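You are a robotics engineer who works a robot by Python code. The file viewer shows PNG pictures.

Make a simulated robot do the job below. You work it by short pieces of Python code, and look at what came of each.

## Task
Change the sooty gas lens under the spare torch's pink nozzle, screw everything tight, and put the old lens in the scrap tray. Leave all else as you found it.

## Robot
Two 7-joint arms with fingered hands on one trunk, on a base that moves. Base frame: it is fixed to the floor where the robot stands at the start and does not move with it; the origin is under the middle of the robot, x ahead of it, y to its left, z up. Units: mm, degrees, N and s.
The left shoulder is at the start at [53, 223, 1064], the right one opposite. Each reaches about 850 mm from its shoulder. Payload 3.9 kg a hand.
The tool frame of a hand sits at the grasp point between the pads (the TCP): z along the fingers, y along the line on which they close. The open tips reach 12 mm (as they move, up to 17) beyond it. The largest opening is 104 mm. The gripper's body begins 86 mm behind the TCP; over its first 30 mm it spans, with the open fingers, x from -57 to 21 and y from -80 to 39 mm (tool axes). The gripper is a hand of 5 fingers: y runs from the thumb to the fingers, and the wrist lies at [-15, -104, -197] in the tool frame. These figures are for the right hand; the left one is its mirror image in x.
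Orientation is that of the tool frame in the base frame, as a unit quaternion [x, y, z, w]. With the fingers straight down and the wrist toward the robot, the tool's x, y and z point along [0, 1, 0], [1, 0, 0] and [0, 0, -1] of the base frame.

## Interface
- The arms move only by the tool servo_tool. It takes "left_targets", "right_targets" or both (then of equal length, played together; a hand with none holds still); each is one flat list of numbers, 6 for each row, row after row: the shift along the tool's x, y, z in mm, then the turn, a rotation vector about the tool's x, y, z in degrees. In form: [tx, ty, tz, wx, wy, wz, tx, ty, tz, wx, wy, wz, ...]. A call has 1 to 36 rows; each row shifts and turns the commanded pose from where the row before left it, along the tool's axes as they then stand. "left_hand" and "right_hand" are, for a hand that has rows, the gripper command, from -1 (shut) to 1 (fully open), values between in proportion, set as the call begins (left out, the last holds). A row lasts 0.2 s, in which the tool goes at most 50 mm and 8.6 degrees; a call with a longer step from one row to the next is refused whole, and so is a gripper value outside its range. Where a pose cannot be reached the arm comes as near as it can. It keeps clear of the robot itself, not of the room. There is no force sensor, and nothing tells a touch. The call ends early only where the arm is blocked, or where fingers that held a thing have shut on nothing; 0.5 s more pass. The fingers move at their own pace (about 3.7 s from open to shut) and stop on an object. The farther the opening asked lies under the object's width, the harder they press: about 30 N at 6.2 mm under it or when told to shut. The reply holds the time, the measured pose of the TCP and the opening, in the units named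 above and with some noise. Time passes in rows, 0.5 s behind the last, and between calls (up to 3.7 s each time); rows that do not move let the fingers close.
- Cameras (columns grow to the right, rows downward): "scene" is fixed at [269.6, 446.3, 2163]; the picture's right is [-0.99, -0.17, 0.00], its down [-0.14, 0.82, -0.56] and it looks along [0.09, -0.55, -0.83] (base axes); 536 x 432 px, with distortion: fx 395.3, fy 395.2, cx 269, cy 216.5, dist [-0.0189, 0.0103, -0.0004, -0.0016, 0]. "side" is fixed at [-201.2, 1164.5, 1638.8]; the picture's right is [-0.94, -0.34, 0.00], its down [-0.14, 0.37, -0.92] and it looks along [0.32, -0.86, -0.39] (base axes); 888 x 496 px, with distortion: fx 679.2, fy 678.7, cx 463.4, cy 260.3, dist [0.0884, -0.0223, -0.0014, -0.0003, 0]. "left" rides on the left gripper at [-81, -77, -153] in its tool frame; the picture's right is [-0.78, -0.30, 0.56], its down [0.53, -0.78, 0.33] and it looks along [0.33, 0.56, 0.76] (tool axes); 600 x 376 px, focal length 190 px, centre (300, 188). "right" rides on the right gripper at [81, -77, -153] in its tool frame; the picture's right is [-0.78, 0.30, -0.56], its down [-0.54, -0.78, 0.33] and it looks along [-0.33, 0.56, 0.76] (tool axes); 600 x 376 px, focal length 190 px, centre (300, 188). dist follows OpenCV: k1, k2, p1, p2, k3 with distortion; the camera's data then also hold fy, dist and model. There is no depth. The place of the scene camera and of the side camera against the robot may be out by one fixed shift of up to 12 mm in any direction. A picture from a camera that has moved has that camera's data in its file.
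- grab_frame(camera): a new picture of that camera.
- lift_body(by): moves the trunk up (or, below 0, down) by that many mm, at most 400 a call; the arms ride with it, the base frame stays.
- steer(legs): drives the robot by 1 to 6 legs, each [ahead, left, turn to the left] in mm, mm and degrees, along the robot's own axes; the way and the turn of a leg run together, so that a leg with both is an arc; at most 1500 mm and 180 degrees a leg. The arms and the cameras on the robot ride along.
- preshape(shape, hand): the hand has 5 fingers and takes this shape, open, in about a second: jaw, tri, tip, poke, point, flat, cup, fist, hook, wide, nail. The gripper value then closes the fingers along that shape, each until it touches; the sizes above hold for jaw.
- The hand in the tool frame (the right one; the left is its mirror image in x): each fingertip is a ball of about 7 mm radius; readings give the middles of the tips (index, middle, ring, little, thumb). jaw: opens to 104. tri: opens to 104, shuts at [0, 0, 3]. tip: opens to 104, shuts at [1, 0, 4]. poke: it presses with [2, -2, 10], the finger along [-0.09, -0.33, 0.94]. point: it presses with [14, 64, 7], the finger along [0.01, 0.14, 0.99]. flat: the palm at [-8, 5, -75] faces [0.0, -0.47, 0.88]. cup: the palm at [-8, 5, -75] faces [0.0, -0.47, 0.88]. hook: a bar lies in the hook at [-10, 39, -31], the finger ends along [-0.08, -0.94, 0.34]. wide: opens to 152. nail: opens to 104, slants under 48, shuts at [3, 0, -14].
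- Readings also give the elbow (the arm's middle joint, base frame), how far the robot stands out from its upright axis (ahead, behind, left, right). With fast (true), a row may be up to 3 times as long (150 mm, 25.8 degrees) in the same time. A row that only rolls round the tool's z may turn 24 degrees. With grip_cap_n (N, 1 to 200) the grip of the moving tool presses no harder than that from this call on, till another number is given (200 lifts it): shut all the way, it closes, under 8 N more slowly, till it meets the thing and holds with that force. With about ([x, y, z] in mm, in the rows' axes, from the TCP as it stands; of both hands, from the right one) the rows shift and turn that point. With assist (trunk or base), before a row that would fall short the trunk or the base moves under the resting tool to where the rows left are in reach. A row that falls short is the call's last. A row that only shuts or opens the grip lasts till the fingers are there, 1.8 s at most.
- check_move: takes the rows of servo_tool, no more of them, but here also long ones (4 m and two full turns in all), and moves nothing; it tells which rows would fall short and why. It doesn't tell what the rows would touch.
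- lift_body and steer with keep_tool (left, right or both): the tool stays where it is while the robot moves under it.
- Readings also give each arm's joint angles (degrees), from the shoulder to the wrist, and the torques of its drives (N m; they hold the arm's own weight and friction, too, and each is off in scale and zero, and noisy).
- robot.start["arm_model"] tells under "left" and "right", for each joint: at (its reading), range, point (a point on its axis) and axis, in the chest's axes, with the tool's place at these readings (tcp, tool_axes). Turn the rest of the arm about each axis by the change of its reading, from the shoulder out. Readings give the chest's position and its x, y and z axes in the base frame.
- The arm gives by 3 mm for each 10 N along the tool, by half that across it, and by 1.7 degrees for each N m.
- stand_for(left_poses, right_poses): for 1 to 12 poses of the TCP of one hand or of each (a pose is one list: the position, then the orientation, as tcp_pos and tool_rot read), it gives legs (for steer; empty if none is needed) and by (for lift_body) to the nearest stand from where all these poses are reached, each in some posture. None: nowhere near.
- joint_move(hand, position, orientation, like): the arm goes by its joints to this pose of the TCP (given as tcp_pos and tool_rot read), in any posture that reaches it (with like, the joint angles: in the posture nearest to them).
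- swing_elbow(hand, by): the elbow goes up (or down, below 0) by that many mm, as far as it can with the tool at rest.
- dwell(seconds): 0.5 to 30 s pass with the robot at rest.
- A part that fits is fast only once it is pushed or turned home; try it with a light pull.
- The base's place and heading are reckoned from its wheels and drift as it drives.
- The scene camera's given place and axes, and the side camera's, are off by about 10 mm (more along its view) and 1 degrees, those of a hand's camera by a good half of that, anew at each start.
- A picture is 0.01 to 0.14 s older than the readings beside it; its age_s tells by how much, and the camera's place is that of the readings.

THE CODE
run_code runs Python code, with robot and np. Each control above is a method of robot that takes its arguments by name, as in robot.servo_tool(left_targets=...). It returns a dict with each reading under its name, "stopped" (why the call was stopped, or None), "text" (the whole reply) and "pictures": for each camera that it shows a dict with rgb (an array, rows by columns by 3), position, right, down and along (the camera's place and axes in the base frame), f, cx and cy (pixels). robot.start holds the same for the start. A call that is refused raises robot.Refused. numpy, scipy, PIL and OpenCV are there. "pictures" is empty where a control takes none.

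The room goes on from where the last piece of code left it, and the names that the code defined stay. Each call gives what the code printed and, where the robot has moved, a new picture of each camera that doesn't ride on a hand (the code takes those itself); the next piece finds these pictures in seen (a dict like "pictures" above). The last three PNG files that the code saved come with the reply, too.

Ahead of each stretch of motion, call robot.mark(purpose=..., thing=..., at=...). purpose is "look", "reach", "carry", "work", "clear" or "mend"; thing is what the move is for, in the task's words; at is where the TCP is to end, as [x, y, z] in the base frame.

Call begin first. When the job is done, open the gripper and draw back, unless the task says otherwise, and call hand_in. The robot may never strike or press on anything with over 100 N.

Request:
begin()

```text
The code runs in /workdir/runs/start0.
time_s: 0.0
left_tcp_pos: [432.9, 266.0, 1124.8]
left_tool_rot: [0.707, 0.707, -0.001, 0.0]
left_gripper_width: 103.8
left_shape: jaw
left_fingertips: [[-6.2, 58.1, 3.2], [11.0, 58.8, 4.6], [27.7, 59.8, -0.7], [42.7, 56.7, -19.3], [0.6, -59.7, 2.0]]
left_joint angles: [107.7, 54.1, -45.6, 112.8, 82.4, -115.2, 50.7]
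left_joint torques: [10.63, -1.14, 4.82, -1.61, -0.48, 0.43, 0.09]
left_elbow: [252.9, 481.8, 1107.1]
right_tcp_pos: [470.3, -127.7, 1186.1]
right_tool_rot: [0.707, 0.707, -0.001, -0.001]
right_gripper_width: 103.7
right_shape: jaw
right_fingertips: [[5.7, 56.8, 2.6], [-11.3, 57.7, 4.0], [-28.5, 59.2, 0.0], [-43.0, 57.1, -18.7], [-0.1, -59.3, 2.3]]
right_joint angles: [122.7, 29.9, -58.9, 95.3, -99.9, 115.0, -120.0]
right_joint torques: [13.57, -1.06, 4.86, -2.43, -0.62, -0.27, -0.12]
right_elbow: [317.7, -370.5, 1190.0]
trunk travel left (down, up): [-186.0, 205.0]
robot x, y, heading: [1.9, 3.6, -0.3]
stands out: [547.0, 420.0, 560.0, 449.0]
chest position: [15.8, 0.7, 1068.7]
chest axes: [[0.9884, -0.0001, -0.1516], [0.0, 1.0, -0.0007], [0.1516, 0.0007, 0.9884]]
at 0 s; pictures: scene, side
```

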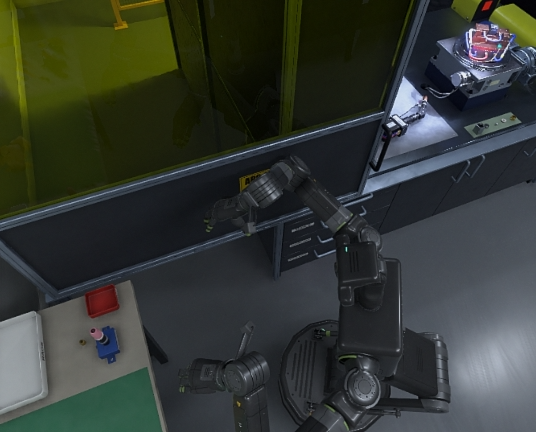

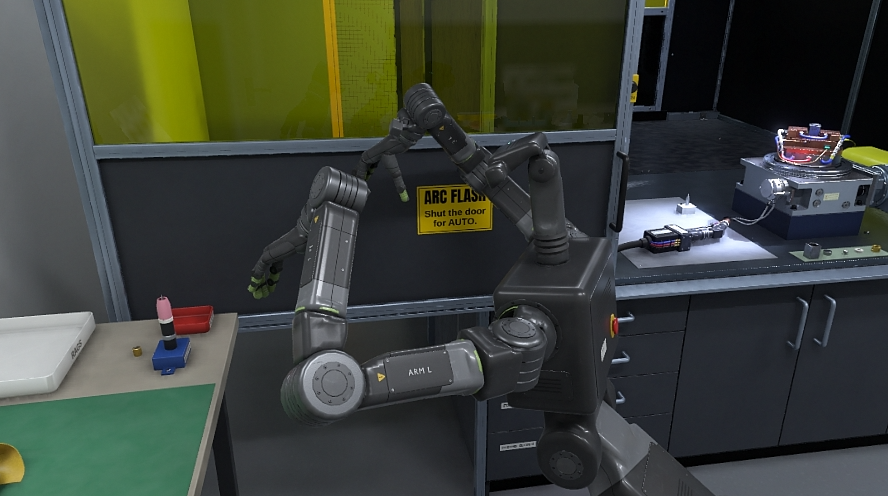

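```python
import numpy as np, cv2
from PIL import Image
print(robot.start.keys())
print(robot.start['arm_model'])
P=robot.start['pictures']
for k,v in P.items(): print(k,{a:b for a,b in v.items() if a!='rgb'})
def crop(p,x0,y0,x1,y1,s,name):
    im=p['rgb'] if isinstance(p,dict) else p
    Image.fromarray(np.asarray(im).astype(np.uint8)[y0:y1,x0:x1]).resize(((x1-x0)*s,(y1-y0)*s),Image.BICUBIC).save(name)
crop(P['scene'],60,270,160,380,9,'a.png')
crop(P['side'],110,280,240,390,8,'b.png')
r=robot.grab_frame(camera='left'); print(r['text']); print(r.keys())
crop(r['pictures']['left'],0,0,600,376,2,'c.png')
```

```text
dict_keys(['stopped', 'text', 'time_s', 'left_tcp_pos', 'left_tool_rot', 'left_gripper_width', 'left_shape', 'left_fingertips', 'left_joint angles', 'left_joint torques', 'left_elbow', 'right_tcp_pos', 'right_tool_rot', 'right_gripper_width', 'right_shape', 'right_fingertips', 'right_joint angles', 'right_joint torques', 'right_elbow', 'trunk travel left (down, up)', 'robot x, y, heading', 'stands out', 'chest position', 'chest axes', 'pictures', 'arm_model'])
{'left': {'at': [107.69, 54.1, -45.59, 112.78, 82.42, -115.22, 50.69], 'range': [[-66.0, 170.0], [-23.0, 147.0], [-147.0, 147.0], [2.0, 144.0], [-164.0, 164.0], [-115.0, 115.0], [-172.0, 172.0]], 'point': [[38.1, 152.8, 0.5], [38.1, 222.3, 0.6], [93.0, 301.9, 18.2], [227.8, 479.2, 76.3], [249.8, 423.2, 154.6], [269.3, 279.1, 300.1], [308.7, 279.2, 261.7]], 'axis': [[0.0001, -1.0, -0.0007], [-0.3055, -0.0007, 0.9522], [-0.5583, -0.8099, -0.1797], [0.758, -0.41, -0.5073], [-0.0948, 0.7003, -0.7075], [-0.5397, -0.6333, -0.5547], [-0.7164, -0.0006, 0.6977]], 'slides': [False, False, False, False, False, False, False], 'tcp': [402.6, 264.3, 121.0], 'tool_axes': [[-0.0003, 1.0, 0.0006], [0.9883, 0.0002, 0.1523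], [0.1523, 0.0006, -0.9883]]}, 'right': {'at': [122.67, 29.94, -58.91, 95.27, -99.88, 115.04, -119.96], 'range': [[-66.0, 170.0], [-23.0, 147.0], [-147.0, 147.0], [2.0, 144.0], [-164.0, 164.0], [-115.0, 115.0], [-172.0, 172.0]], 'point': [[38.1, -154.3, 0.3], [38.2, -223.8, 0.3], [109.8, -272.9, 46.3], [278.5, -372.6, 167.1], [294.4, -305.2, 237.7], [297.0, -143.9, 365.2], [336.3, -143.9, 326.8]], 'axis': [[0.0001, -1.0, -0.0007], [0.5413, 0.0007, -0.8409], [0.7287, -0.4993, 0.4687], [-0.6802, -0.4479, 0.5803], [0.0126, 0.7844, 0.6202], [-0.6054, 0.4996, -0.6195], [0.7156, 0.0011, -0.6985]], 'slides': [False, False, False, False, False, False, False], 'tcp': [430.0, -128.7, 186.1], 'tool_axes': [[-0.0006, 1.0, 0.0009], [0.9885, 0.0004, 0.1512], [0.1512, 0.001, -0.9885]]}}
scene {'position': array([ 269.6,  446.3, 2163. ]), 'right': array([-0.9862, -0.1654,  0.    ]), 'down': array([-0.1376,  0.8202, -0.5553]), 'along': array([ 0.0919, -0.5476, -0.8317]), 'f': 395.3, 'cx': 269.0, 'cy': 216.5, 'fy': 395.2, 'dist': array([-0.0189,  0.0103, -0.0004, -0.0016,  0.    ]), 'model': 'radial', 'age_s': 0.05}
right {'position': array([ 394.3,  -45.3, 1338.4]), 'right': array([ 0.2976, -0.7757,  0.5566]), 'down': array([-0.7778, -0.5351, -0.3297]), 'along': array([ 0.5536, -0.3348, -0.7626]), 'f': 189.5, 'cx': 300.0, 'cy': 188.0, 'age_s': 0.051}
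left {'position': array([ 355.6,  184.5, 1280. ]), 'right': array([-0.2977, -0.7766, -0.5552]), 'down': array([-0.7774,  0.5347, -0.3312]), 'along': array([ 0.5541,  0.333 , -0.7629]), 'f': 189.5, 'cx': 300.0, 'cy': 188.0, 'age_s': 0.051}
side {'position': array([-201.2, 1164.5, 1638.8]), 'right': array([-0.9387, -0.3447,  0.    ]), 'down': array([-0.1354,  0.3687, -0.9196]), 'along': array([ 0.317 , -0.8633, -0.3928]), 'f': 679.2, 'cx': 463.4, 'cy': 260.3, 'fy': 678.7, 'dist': array([ 0.0884, -0.0223, -0.0014, -0.0003,  0.    ]), 'model': 'radial', 'age_s': 0.026}
taken
dict_keys(['stopped', 'text', 'taken', 'pictures'])
at 0 s; pictures: a.png, b.png, c.png
```

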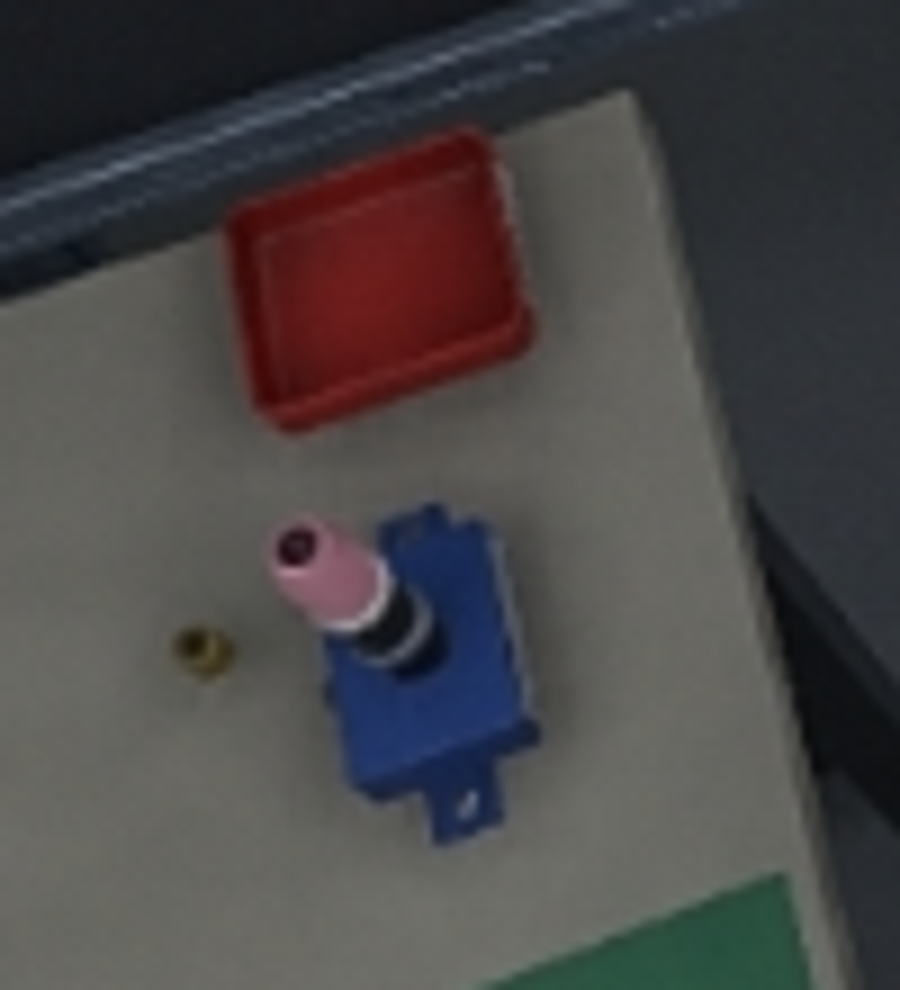

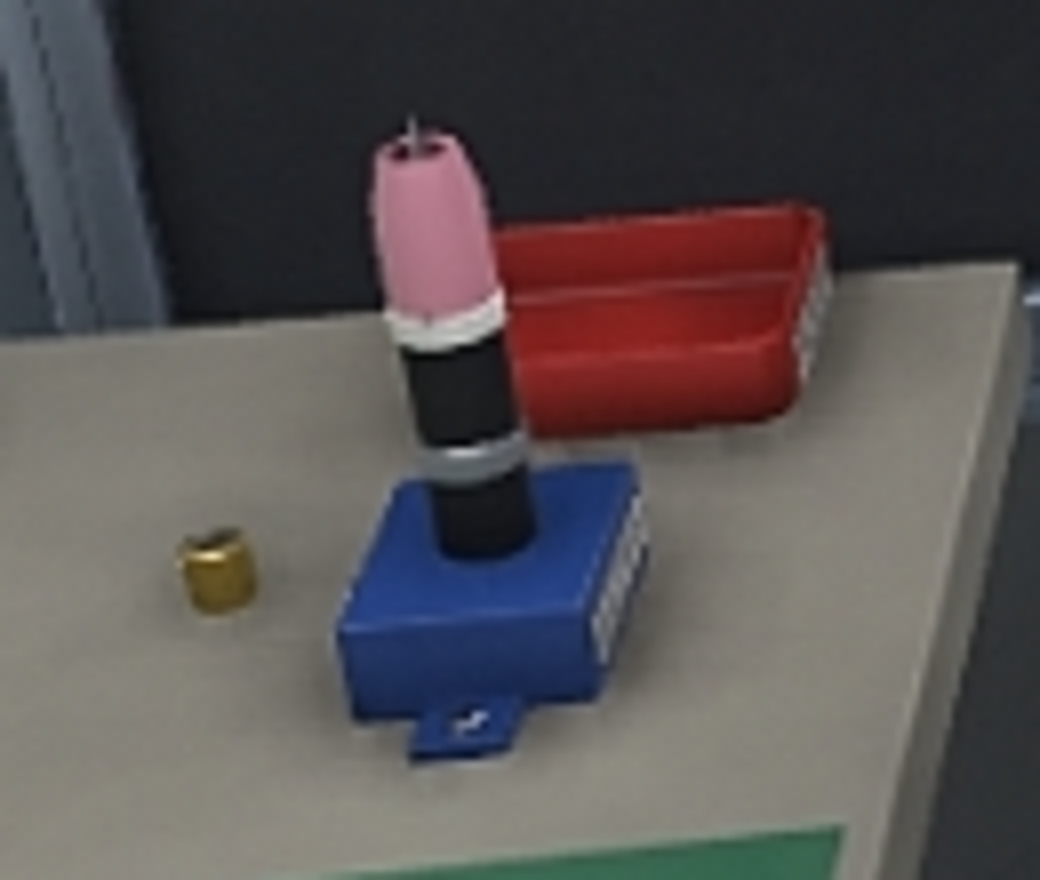

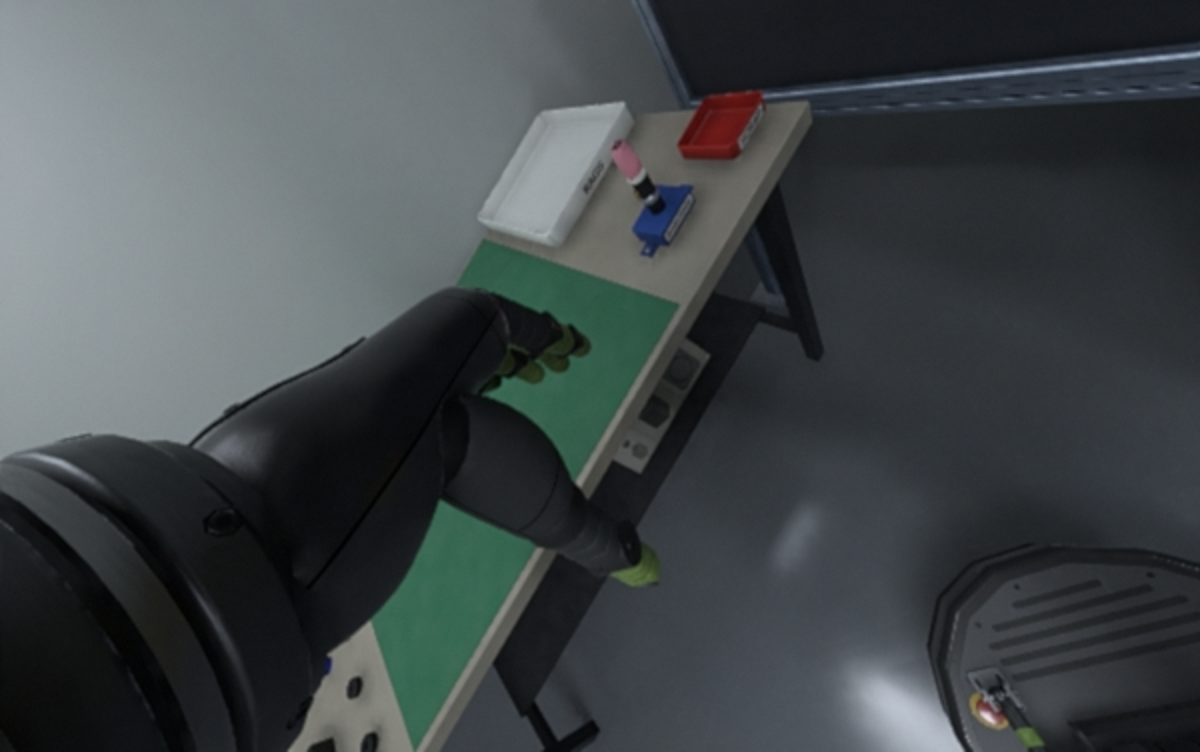

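```python
def ray(p,u,v):
    f=p['f'];fy=p.get('fy',f)
    if 'dist' in p:
        K=np.array([[f,0,p['cx']],[0,fy,p['cy']],[0,0,1.]])
        x,y=cv2.undistortPoints(np.array([[[u,v]]],float),K,np.array(p['dist'],float))[0,0]
    else: x,y=(u-p['cx'])/f,(v-p['cy'])/fy
    d=np.array(p['along'])+x*np.array(p['right'])+y*np.array(p['down'])
    return np.array(p['position'],float),d/np.linalg.norm(d)
def proj(p,X):
    X=np.atleast_2d(np.array(X,float))-np.array(p['position'])
    c=np.stack([X@np.array(p['right']),X@np.array(p['down']),X@np.array(p['along'])],1)
    f=p['f'];fy=p.get('fy',f)
    K=np.array([[f,0,p['cx']],[0,fy,p['cy']],[0,0,1.]])
    return cv2.projectPoints(c,np.zeros(3),np.zeros(3),K,np.array(p.get('dist',np.zeros(5)),float))[0][:,0]
def tri(obs):
    A=np.zeros((3,3));b=np.zeros(3);R=[]
    for p,u,v in obs:
        o,d=ray(p,u,v);M=np.eye(3)-np.outer(d,d);A+=M;b+=M@o;R.append((o,M))
    X=np.linalg.solve(A,b)
    return X.round(1),[round(float(np.linalg.norm(M@(X-o))),1) for o,M in R]
def onz(p,u,v,z):
    o,d=ray(p,u,v);return (o+d*(z-o[2])/d[2]).round(1)
sc=lambda x,y:(P['scene'],60+x/9-.5,270+y/9-.5)
sd=lambda x,y:(P['side'],110+x/8-.5,280+y/8-.5)
L0=r['pictures']['left']
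lf=lambda x,y:(L0,x/2-.5,y/2-.5)
print('nozzle top',tri([sc(296,546),sd(415,148)]),tri([sc(296,546),sd(415,148),lf(617,144)]))
print('lens top',tri([sc(196,645),sd(214,541)]))
print('table corner',tri([sc(630,92),sd(1018,263)]),tri([sc(630,92),sd(1018,263),lf(808,101)]))
print('mat corner',tri([sc(785,874),sd(843,828)]),tri([sc(785,874),sd(843,828),lf(679,304)]))
print('screw',tri([sc(468,803),sd(470,720)]),tri([sc(468,803),sd(470,720),lf(648,250)]))
print('block corners',tri([sc(355,782),sd(338,630)]),tri([sc(530,718),sd(590,615)]),tri([sc(490,520),sd(635,463)]))
print('tray',tri([sc(482,125),sd(815,205)]),tri([sc(525,315),sd(785,345)]))
crop(P['right'],0,0,600,376,2,'a.png')
crop(L0,280,30,410,140,8,'b.png')
crop(P['side'],0,250,300,496,4,'c.png')
```

```text
nozzle top (array([845.2, 165.4, 998.1]), [5.0, 5.0]) (array([ 842.8,  168.5, 1001.1]), [4.7, 6.0, 2.4])
lens top (array([930.8, 174.7, 868.1]), [5.1, 5.1])
table corner (array([862.3, -69.1, 845.6]), [6.6, 6.6]) (array([862.5, -69.6, 844.6]), [6.9, 6.4, 1.0])
mat corner (array([700.1, 211.8, 848.4]), [5.3, 5.3]) (array([695.7, 217.1, 853.1]), [6.9, 5.7, 4.9])
screw (array([818.2, 208.6, 854.5]), [5.0, 5.0]) (array([813.6, 213.8, 858.6]), [6.6, 5.6, 5.0])
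block corners (array([850.8, 213.1, 878.1]), [4.4, 4.4]) (array([799.7, 180.8, 874.2]), [4.4, 4.4]) (array([839.3, 116.2, 878.2]), [4.2, 4.2])
tray (array([901.8, -33.3, 876.4]), [5.1, 5.1]) (array([858. ,  36. , 871.1]), [5.7, 5.7])
at 0 s; pictures: a.png, b.png, c.png
```

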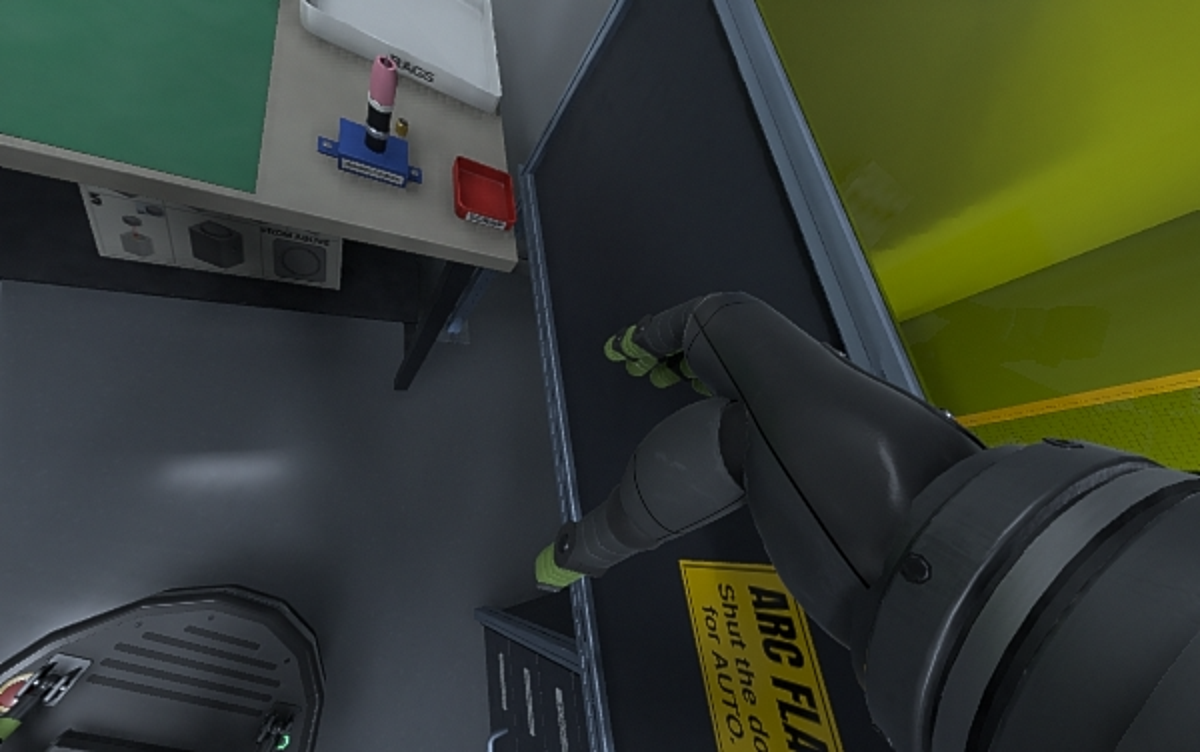

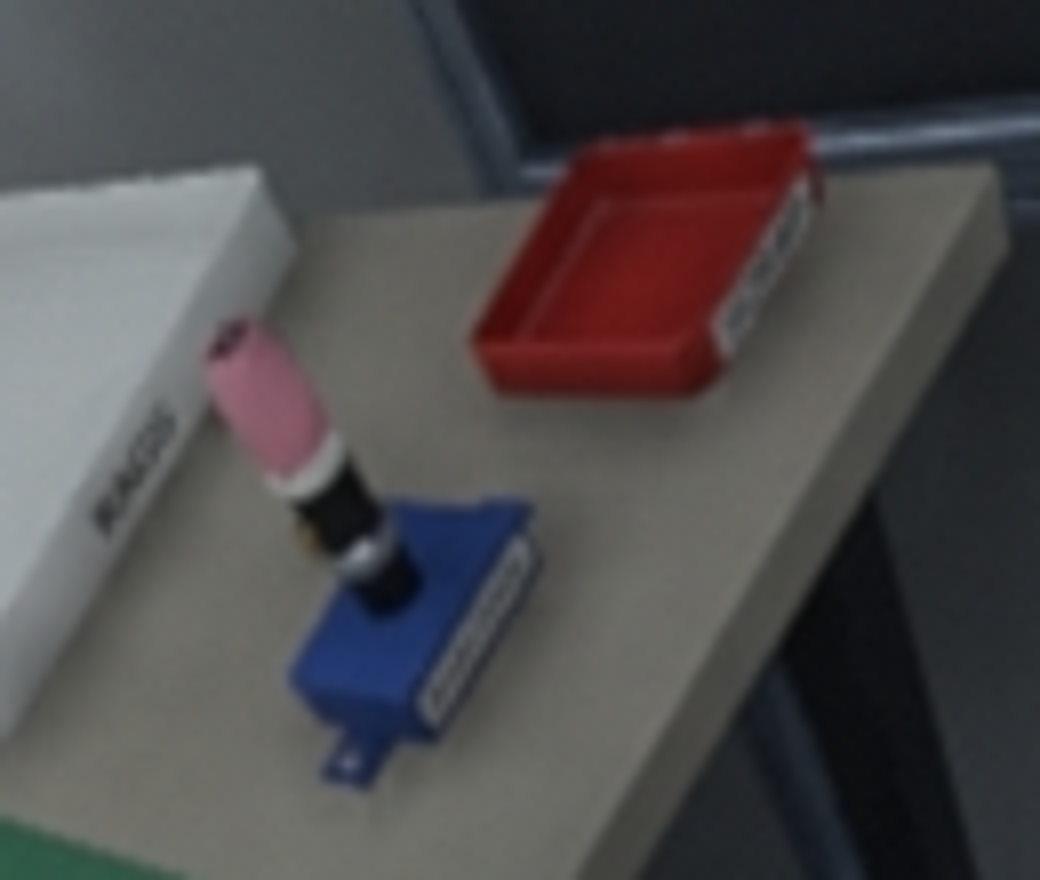

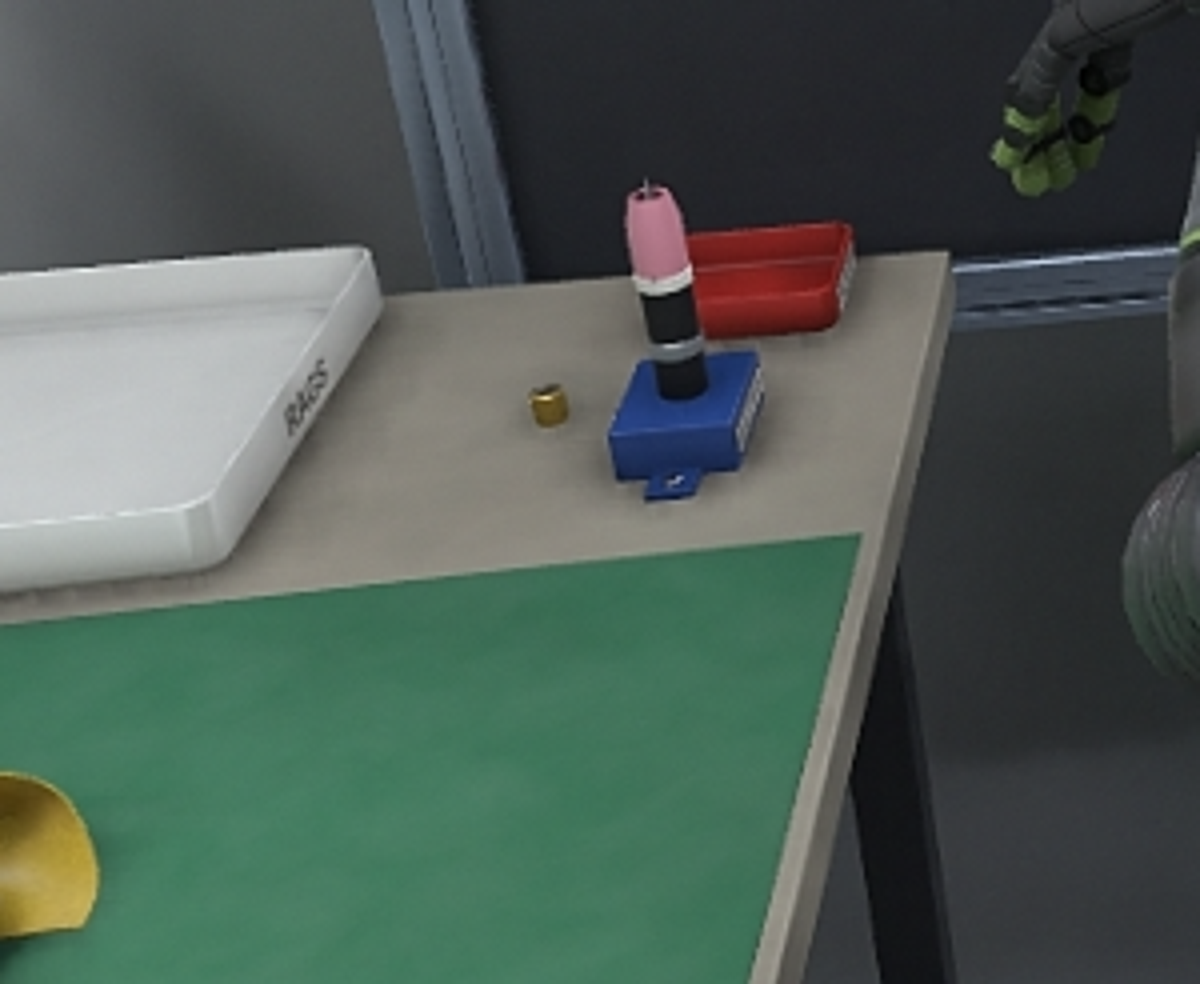

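```python
R0=robot.grab_frame(camera='right')['pictures']['right']
def avg(cam,n=6):
    ps=[robot.grab_frame(camera=cam)['pictures'][cam] for _ in range(n)]
    p=dict(ps[-1]);p['rgb']=np.mean([q['rgb'].astype(float) for q in ps],0)
    for k in ('position','right','down','along'): p[k]=np.mean([q[k] for q in ps],0)
    return p
R0=avg('right');L0=avg('left');SD0=avg('side');SC0=avg('scene')
crop(R0,150,15,270,125,9,'a.png')
crop(R0,30,80,180,155,8,'b.png')
crop(SD0,125,290,200,380,12,'c.png')
print({k:v for k,v in R0.items() if k!='rgb'})
```

```text
{'position': array([ 394.3,  -45.3, 1338.4]), 'right': array([ 0.2976, -0.7757,  0.5566]), 'down': array([-0.7778, -0.5351, -0.3297]), 'along': array([ 0.5536, -0.3348, -0.7626]), 'f': 189.5, 'cx': 300.0, 'cy': 188.0, 'age_s': 0.051}
at 0 s; pictures: a.png, b.png, c.png
```

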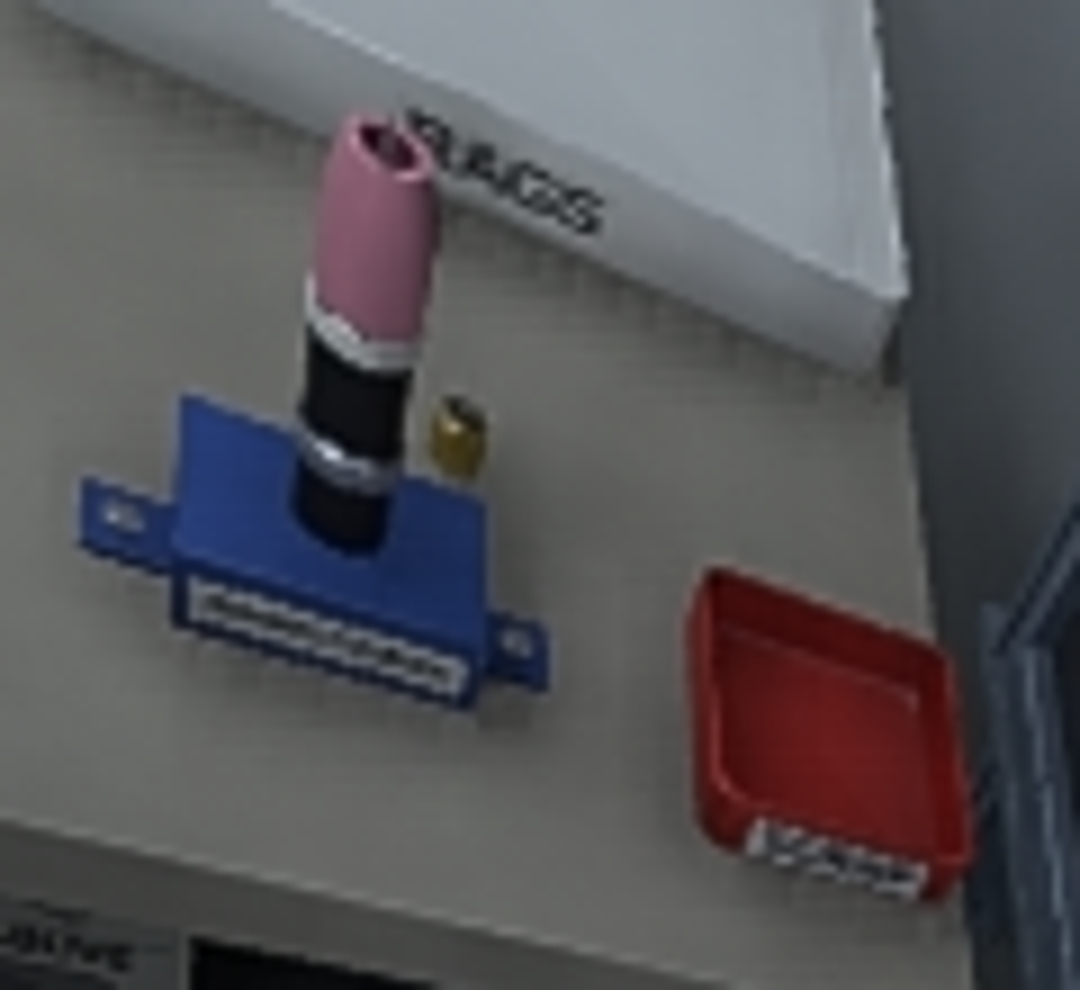

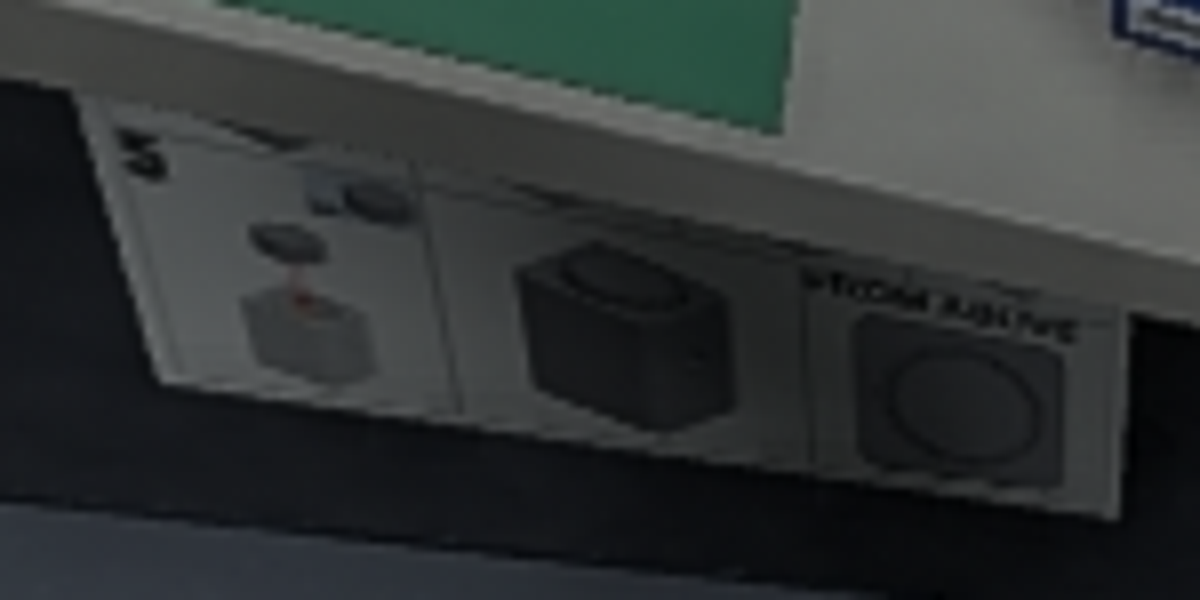

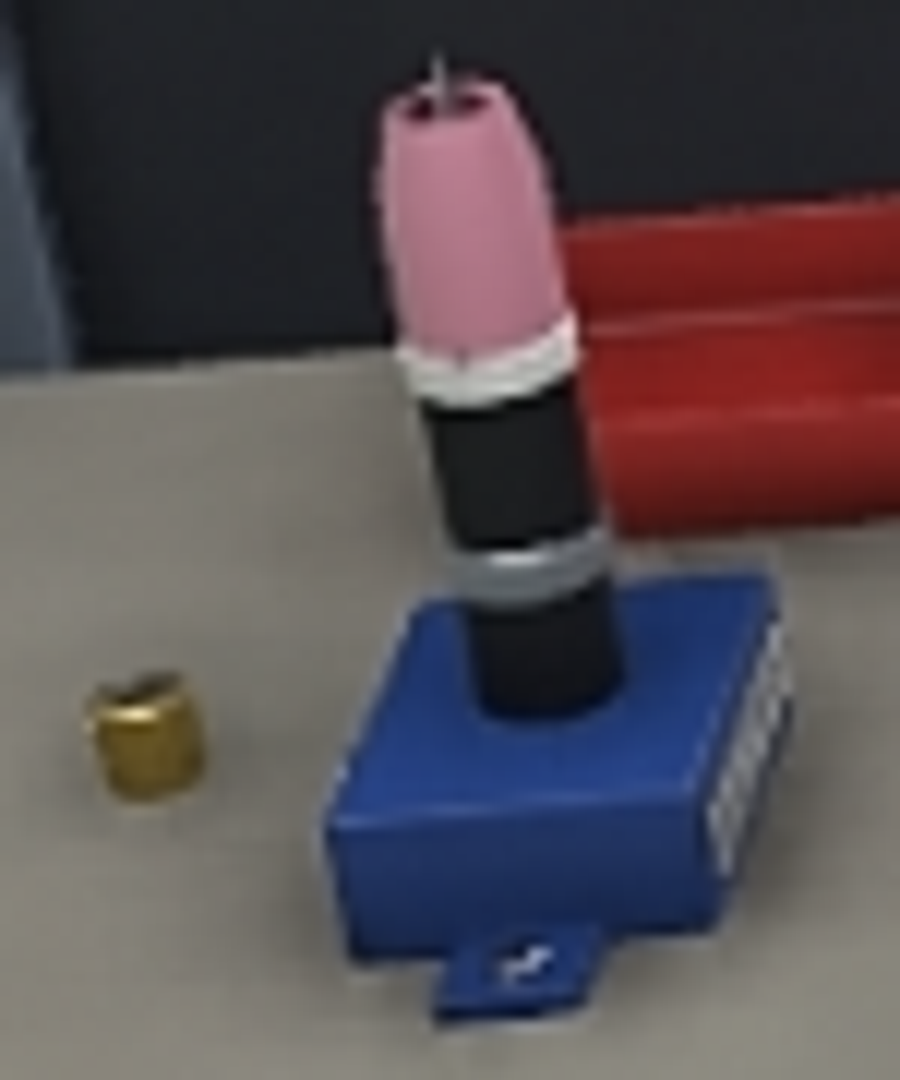

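```python
crop(SC0,0,0,536,432,3,'a.png')
crop(SD0,0,0,888,496,2,'b.png')
crop(R0,0,0,600,376,3,'c.png')
```

```text
at 0 s; pictures: a.png, b.png, c.png
```

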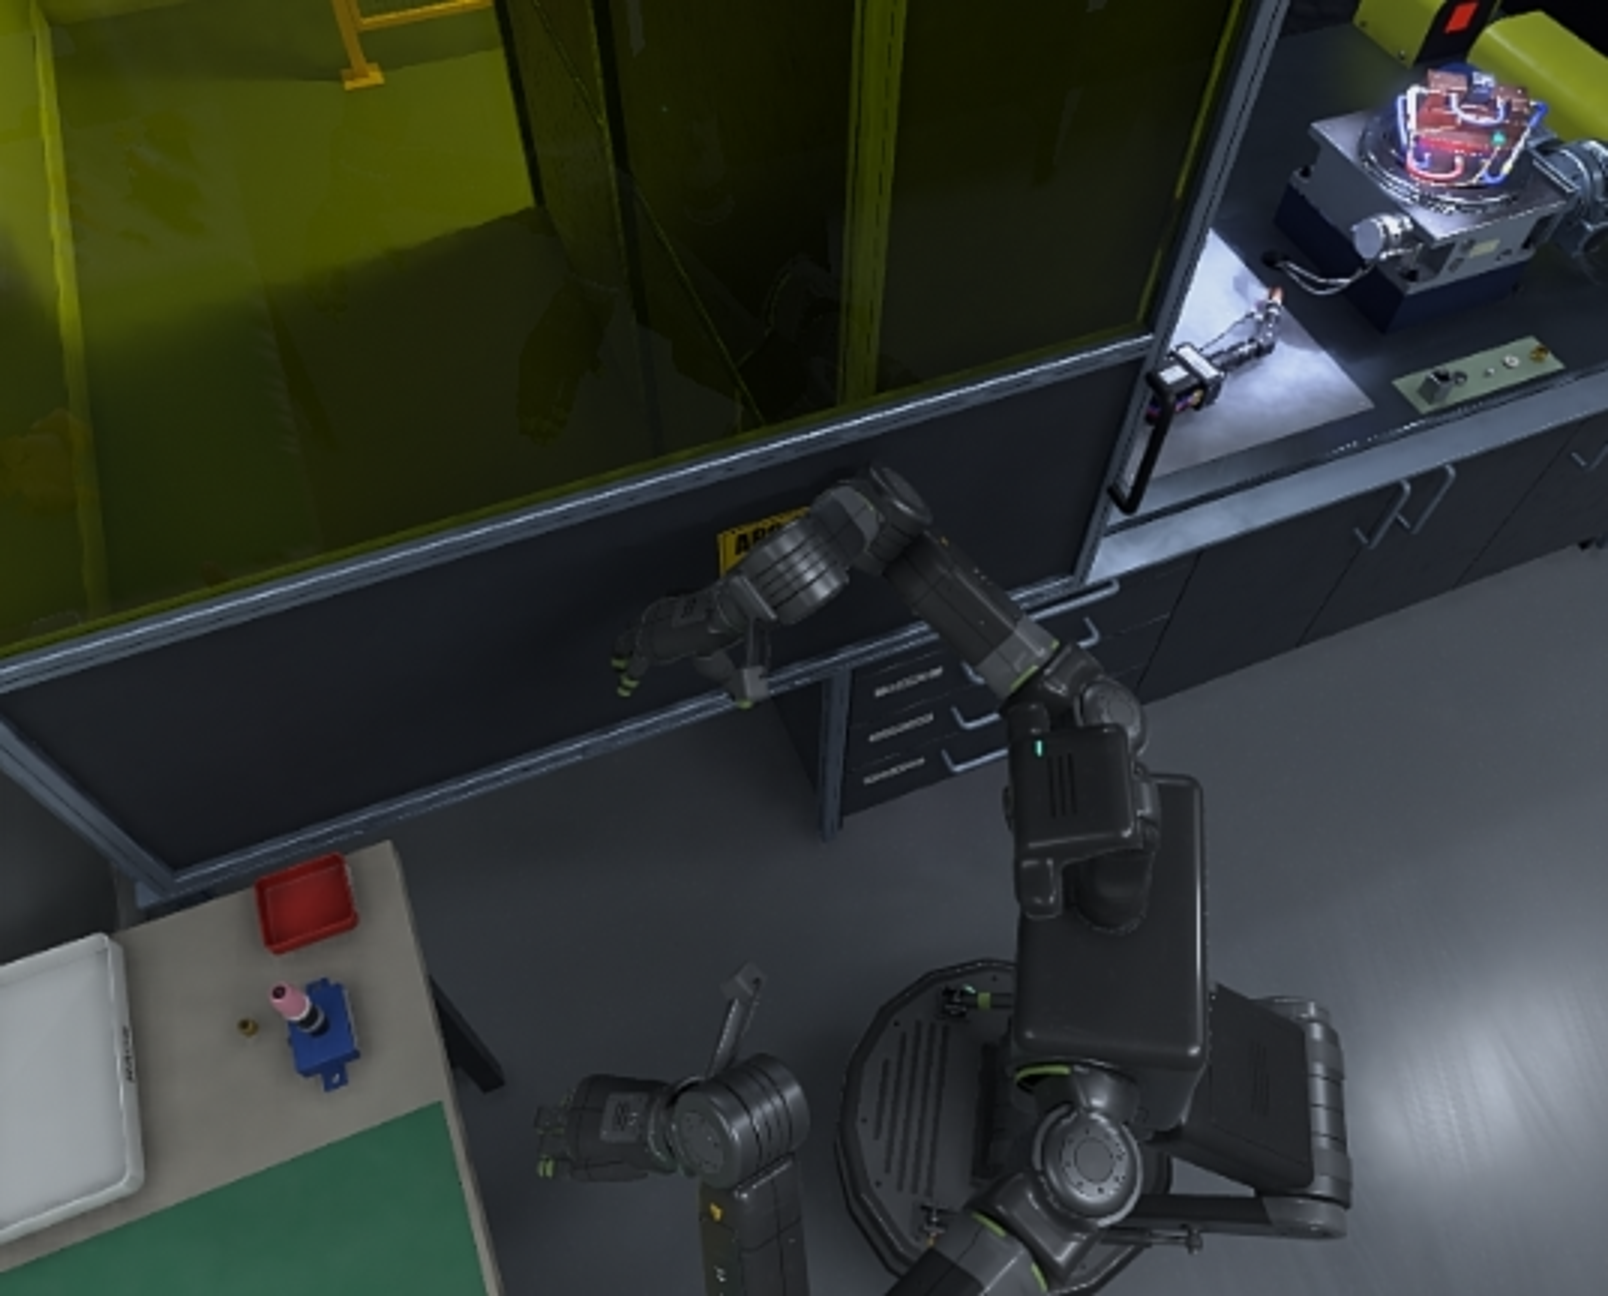

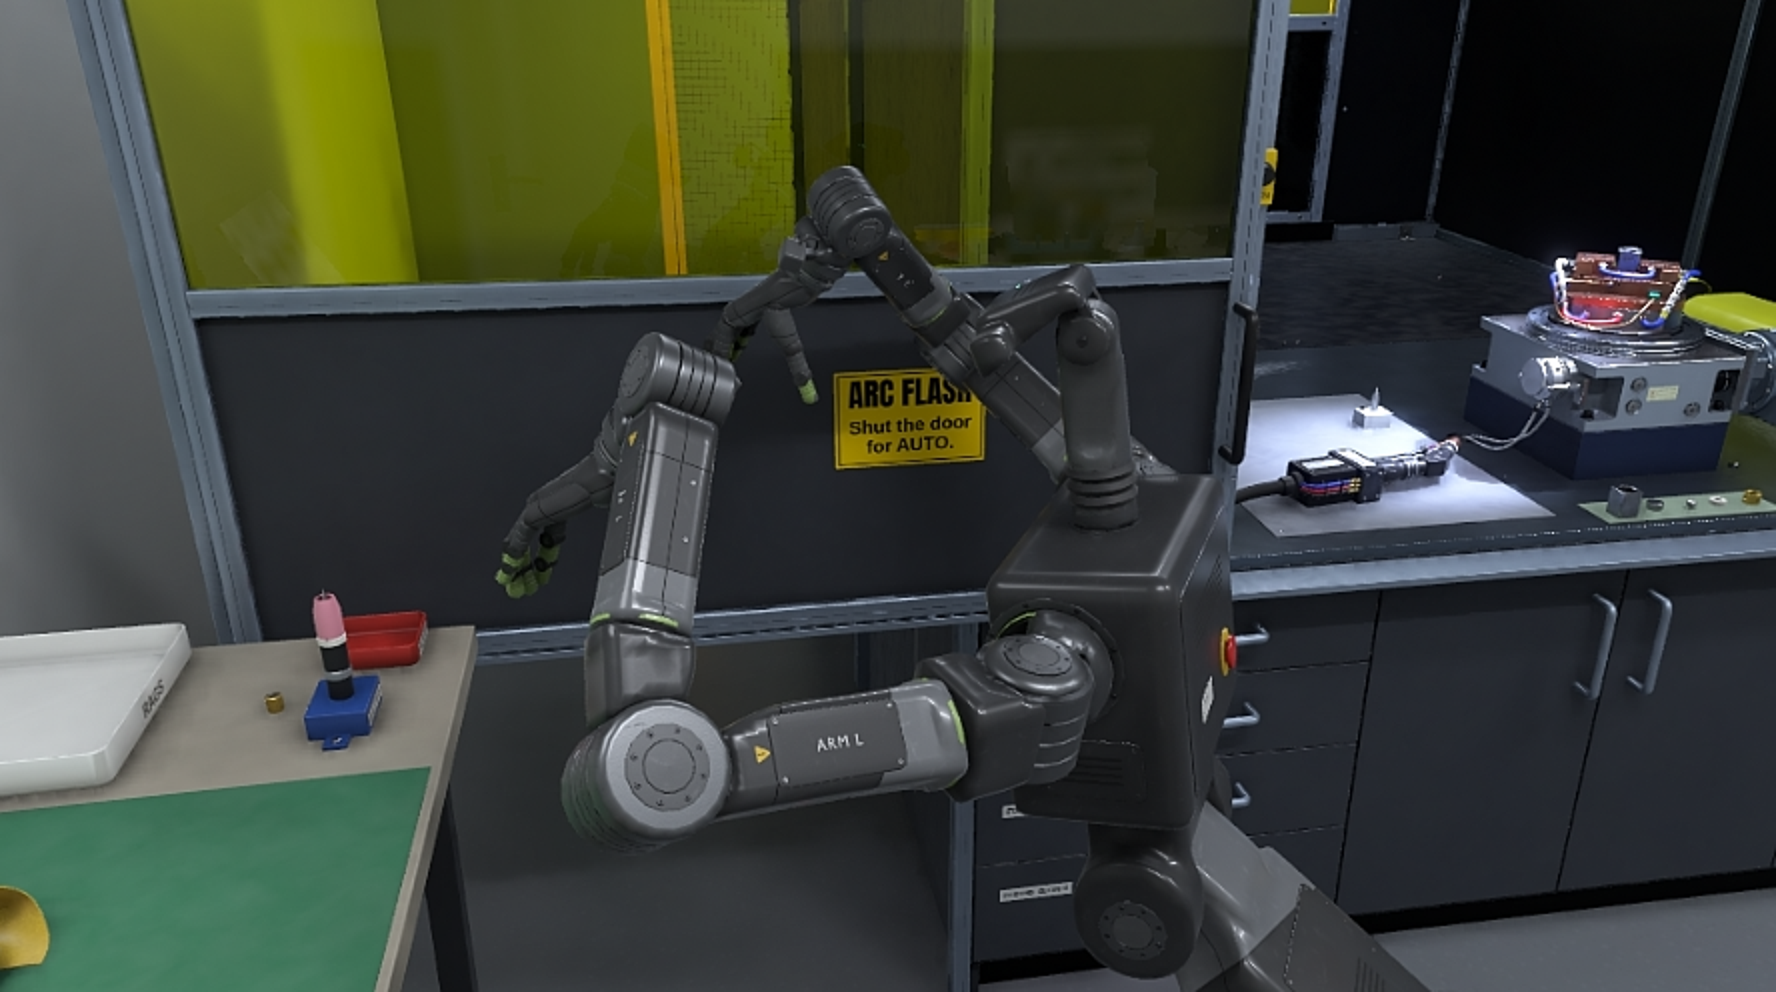

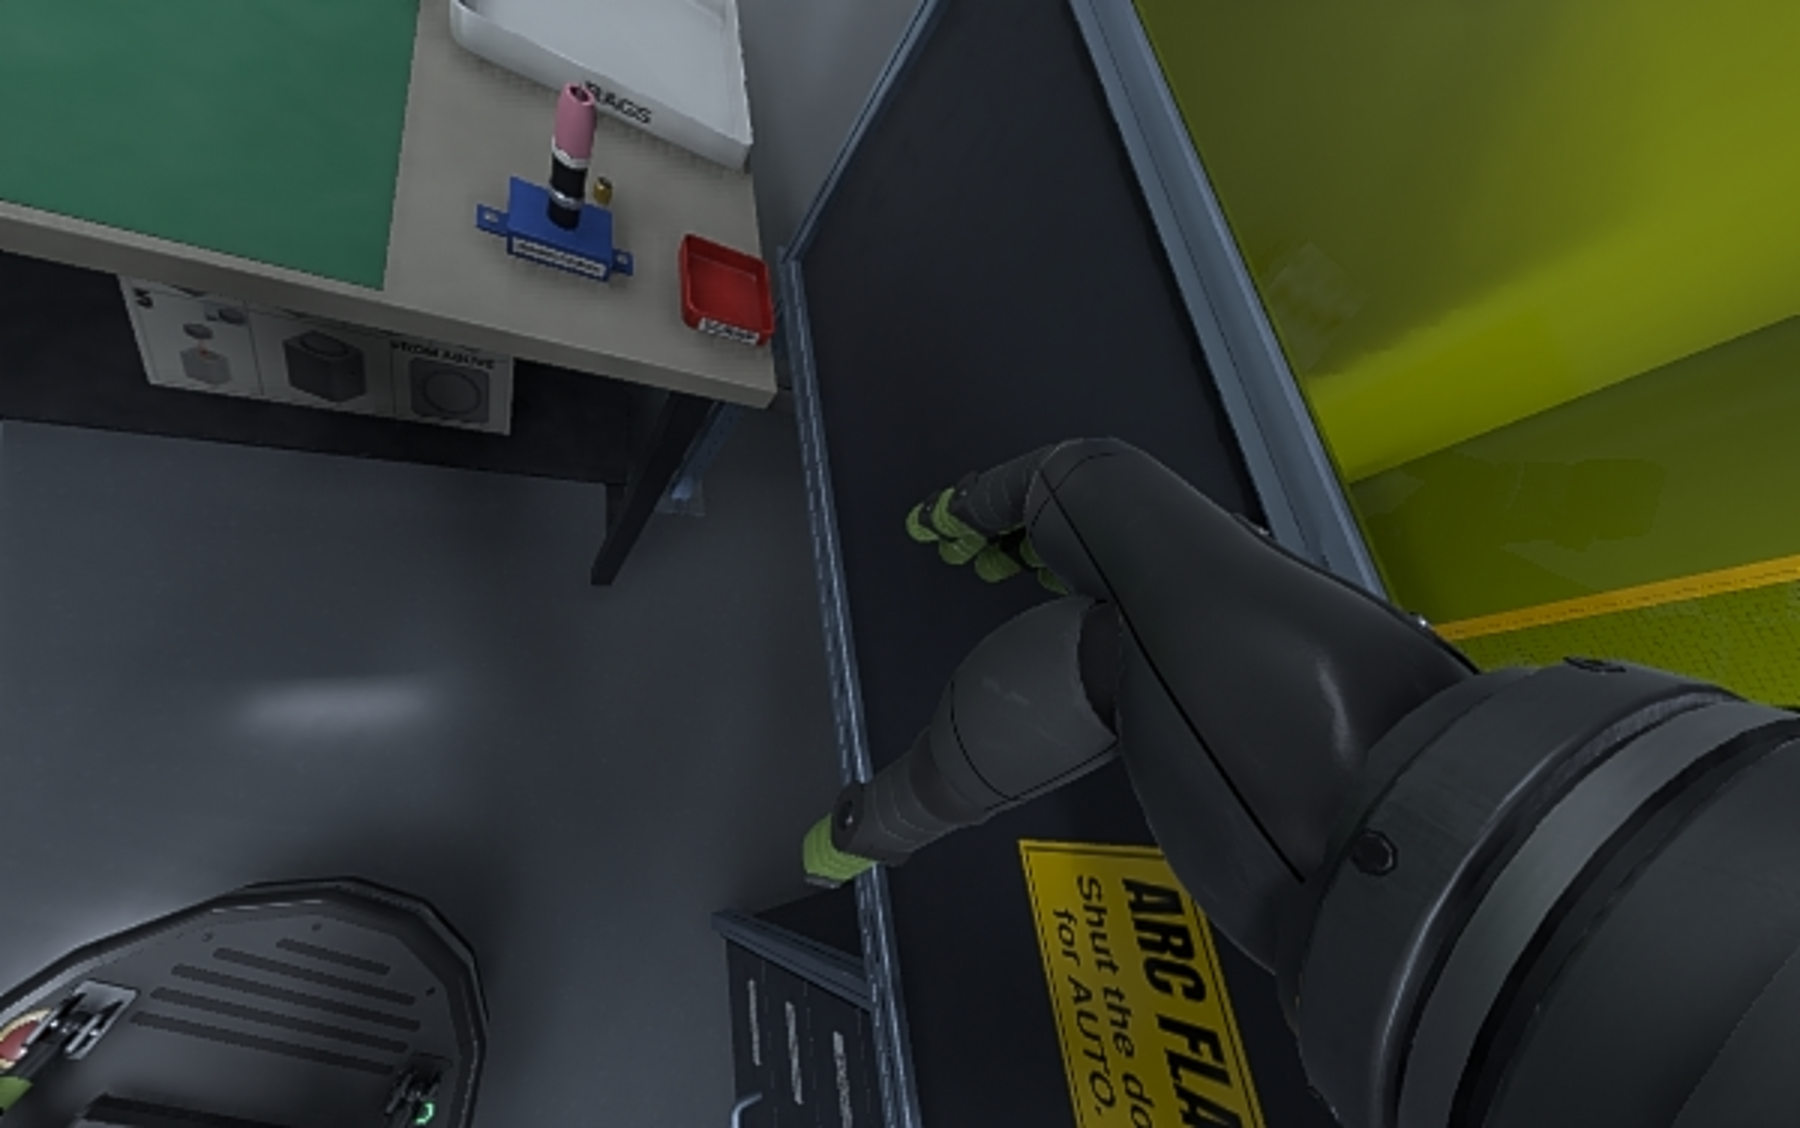

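```python
sc3=lambda x,y:(P['scene'],x/3-.5,y/3-.5)
sd2=lambda x,y:(P['side'],x/2-.5,y/2-.5)
r3=lambda x,y:(R0,x/3-.5,y/3-.5)
r9=lambda x,y:(R0,150+x/9-.5,15+y/9-.5)
l8=lambda x,y:(L0,280+x/8-.5,30+y/8-.5)
print('sign',tri([sc3(719,530),sd2(834,374),r3(1019,841)]))
print('door bl',tri([sc3(176,868),r3(803,260),l8(522,160)]))
print('door tr',tri([sc3(1146,358),sd2(1231,282)]))
print('handle low',tri([sc3(1128,508),sd2(1238,458)]))
print('leg foot',onz(*sc3(495,1085),0),onz(*r3(602,583),0),onz(*lf(815,358),0))
print('cab foot',onz(*sc3(832,838),0))
print('nozzle top',tri([l8(230,340),r9(388,148)]))
print('corner',tri([l8(993,166),r3(776,392)]))
print('screw',tri([l8(349,765),r9(122,516)]))
print('mat',tri([lf(679,304),r3(384,290)]))
print('base front',onz(*sc3(835,1130),150),onz(*sc3(835,1130),250))
print('shelf',tri([r3(510,434),lf(711,354)]),tri([r3(149,385),lf(641,474)]))
from scipy.spatial.transform import Rotation as Rot
from scipy.optimize import least_squares
AM=robot.start['arm_model']
def fk(side,q,full=False):
    m=AM[side];R=np.eye(3);t=np.zeros(3);pts=[]
    for i in range(7):
        a=np.array(m['axis'][i]);p=np.array(m['point'][i])
        pts.append(R@p+t)
        Ri=Rot.from_rotvec(a/np.linalg.norm(a)*np.radians(q[i]-m['at'][i])).as_matrix()
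        t=t+R@(p-Ri@p);R=R@Ri
    T=R@np.array(m['tcp'])+t;A=R@np.array(m['tool_axes']).T
    return (T,A,np.array(pts)) if full else (T,A)
Cp=np.array(robot.start['chest position']);CA=np.array(robot.start['chest axes']).T
for s in ('left','right'):
    T,A,pts=fk(s,AM[s]['at'],True);print(Cp+CA@T,(CA@A).round(3),(Cp+pts@CA.T).round())
```

```text
sign (array([ 480.1, -318.4, 1131.9]), [50.9, 16.0, 60.0])
door bl (array([1118.5,   11.6,  810.5]), [13.8, 13.3, 3.2])
door tr (array([  47.4, -651. , 1215. ]), [9.7, 9.7])
handle low (array([  14.5, -632.2,  977.7]), [10.7, 10.7])
leg foot [901.4  23.1   0. ] [862.5  26.8   0. ] [868.9  24.7   0. ]
cab foot [ 388.6 -545.2    0. ]
nozzle top (array([ 801.6,  171.7, 1022. ]), [1.6, 1.6])
corner (array([813.5, -45.5, 884.7]), [0.0, 0.0])
screw (array([781.6, 217.6, 882.7]), [1.1, 1.1])
mat (array([671.2, 218.5, 877. ]), [2.3, 2.3])
base front [295.8  29.4 150. ] [294.5  50.1 250. ]
shelf (array([900.5, 263.7, 319. ]), [2.3, 2.3]) (array([705.7, 607.5, 286.4]), [4.8, 4.8])
[ 432.07344  265.04444 1127.07723] [[-0.     1.     0.001]
 [ 1.     0.    -0.   ]
 [-0.     0.001 -1.   ]] [[  54.  153. 1063.]
 [  54.  223. 1063.]
 [ 110.  303. 1072.]
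 [ 253.  480. 1109.]
 [ 286.  424. 1183.]
 [ 327.  280. 1324.]
 [ 361.  280. 1280.]]
[ 469.02476 -127.91273 1187.54333] [[-0.  1. -0.]
 [ 1.  0.  0.]
 [ 0. -0. -1.]] [[  54. -154. 1063.]
 [  54. -223. 1063.]
 [ 131. -272. 1098.]
 [ 316. -372. 1192.]
 [ 343. -304. 1259.]
 [ 365. -143. 1385.]
 [ 398. -143. 1341.]]
at 0 s; pictures: none, as the robot has not moved
```

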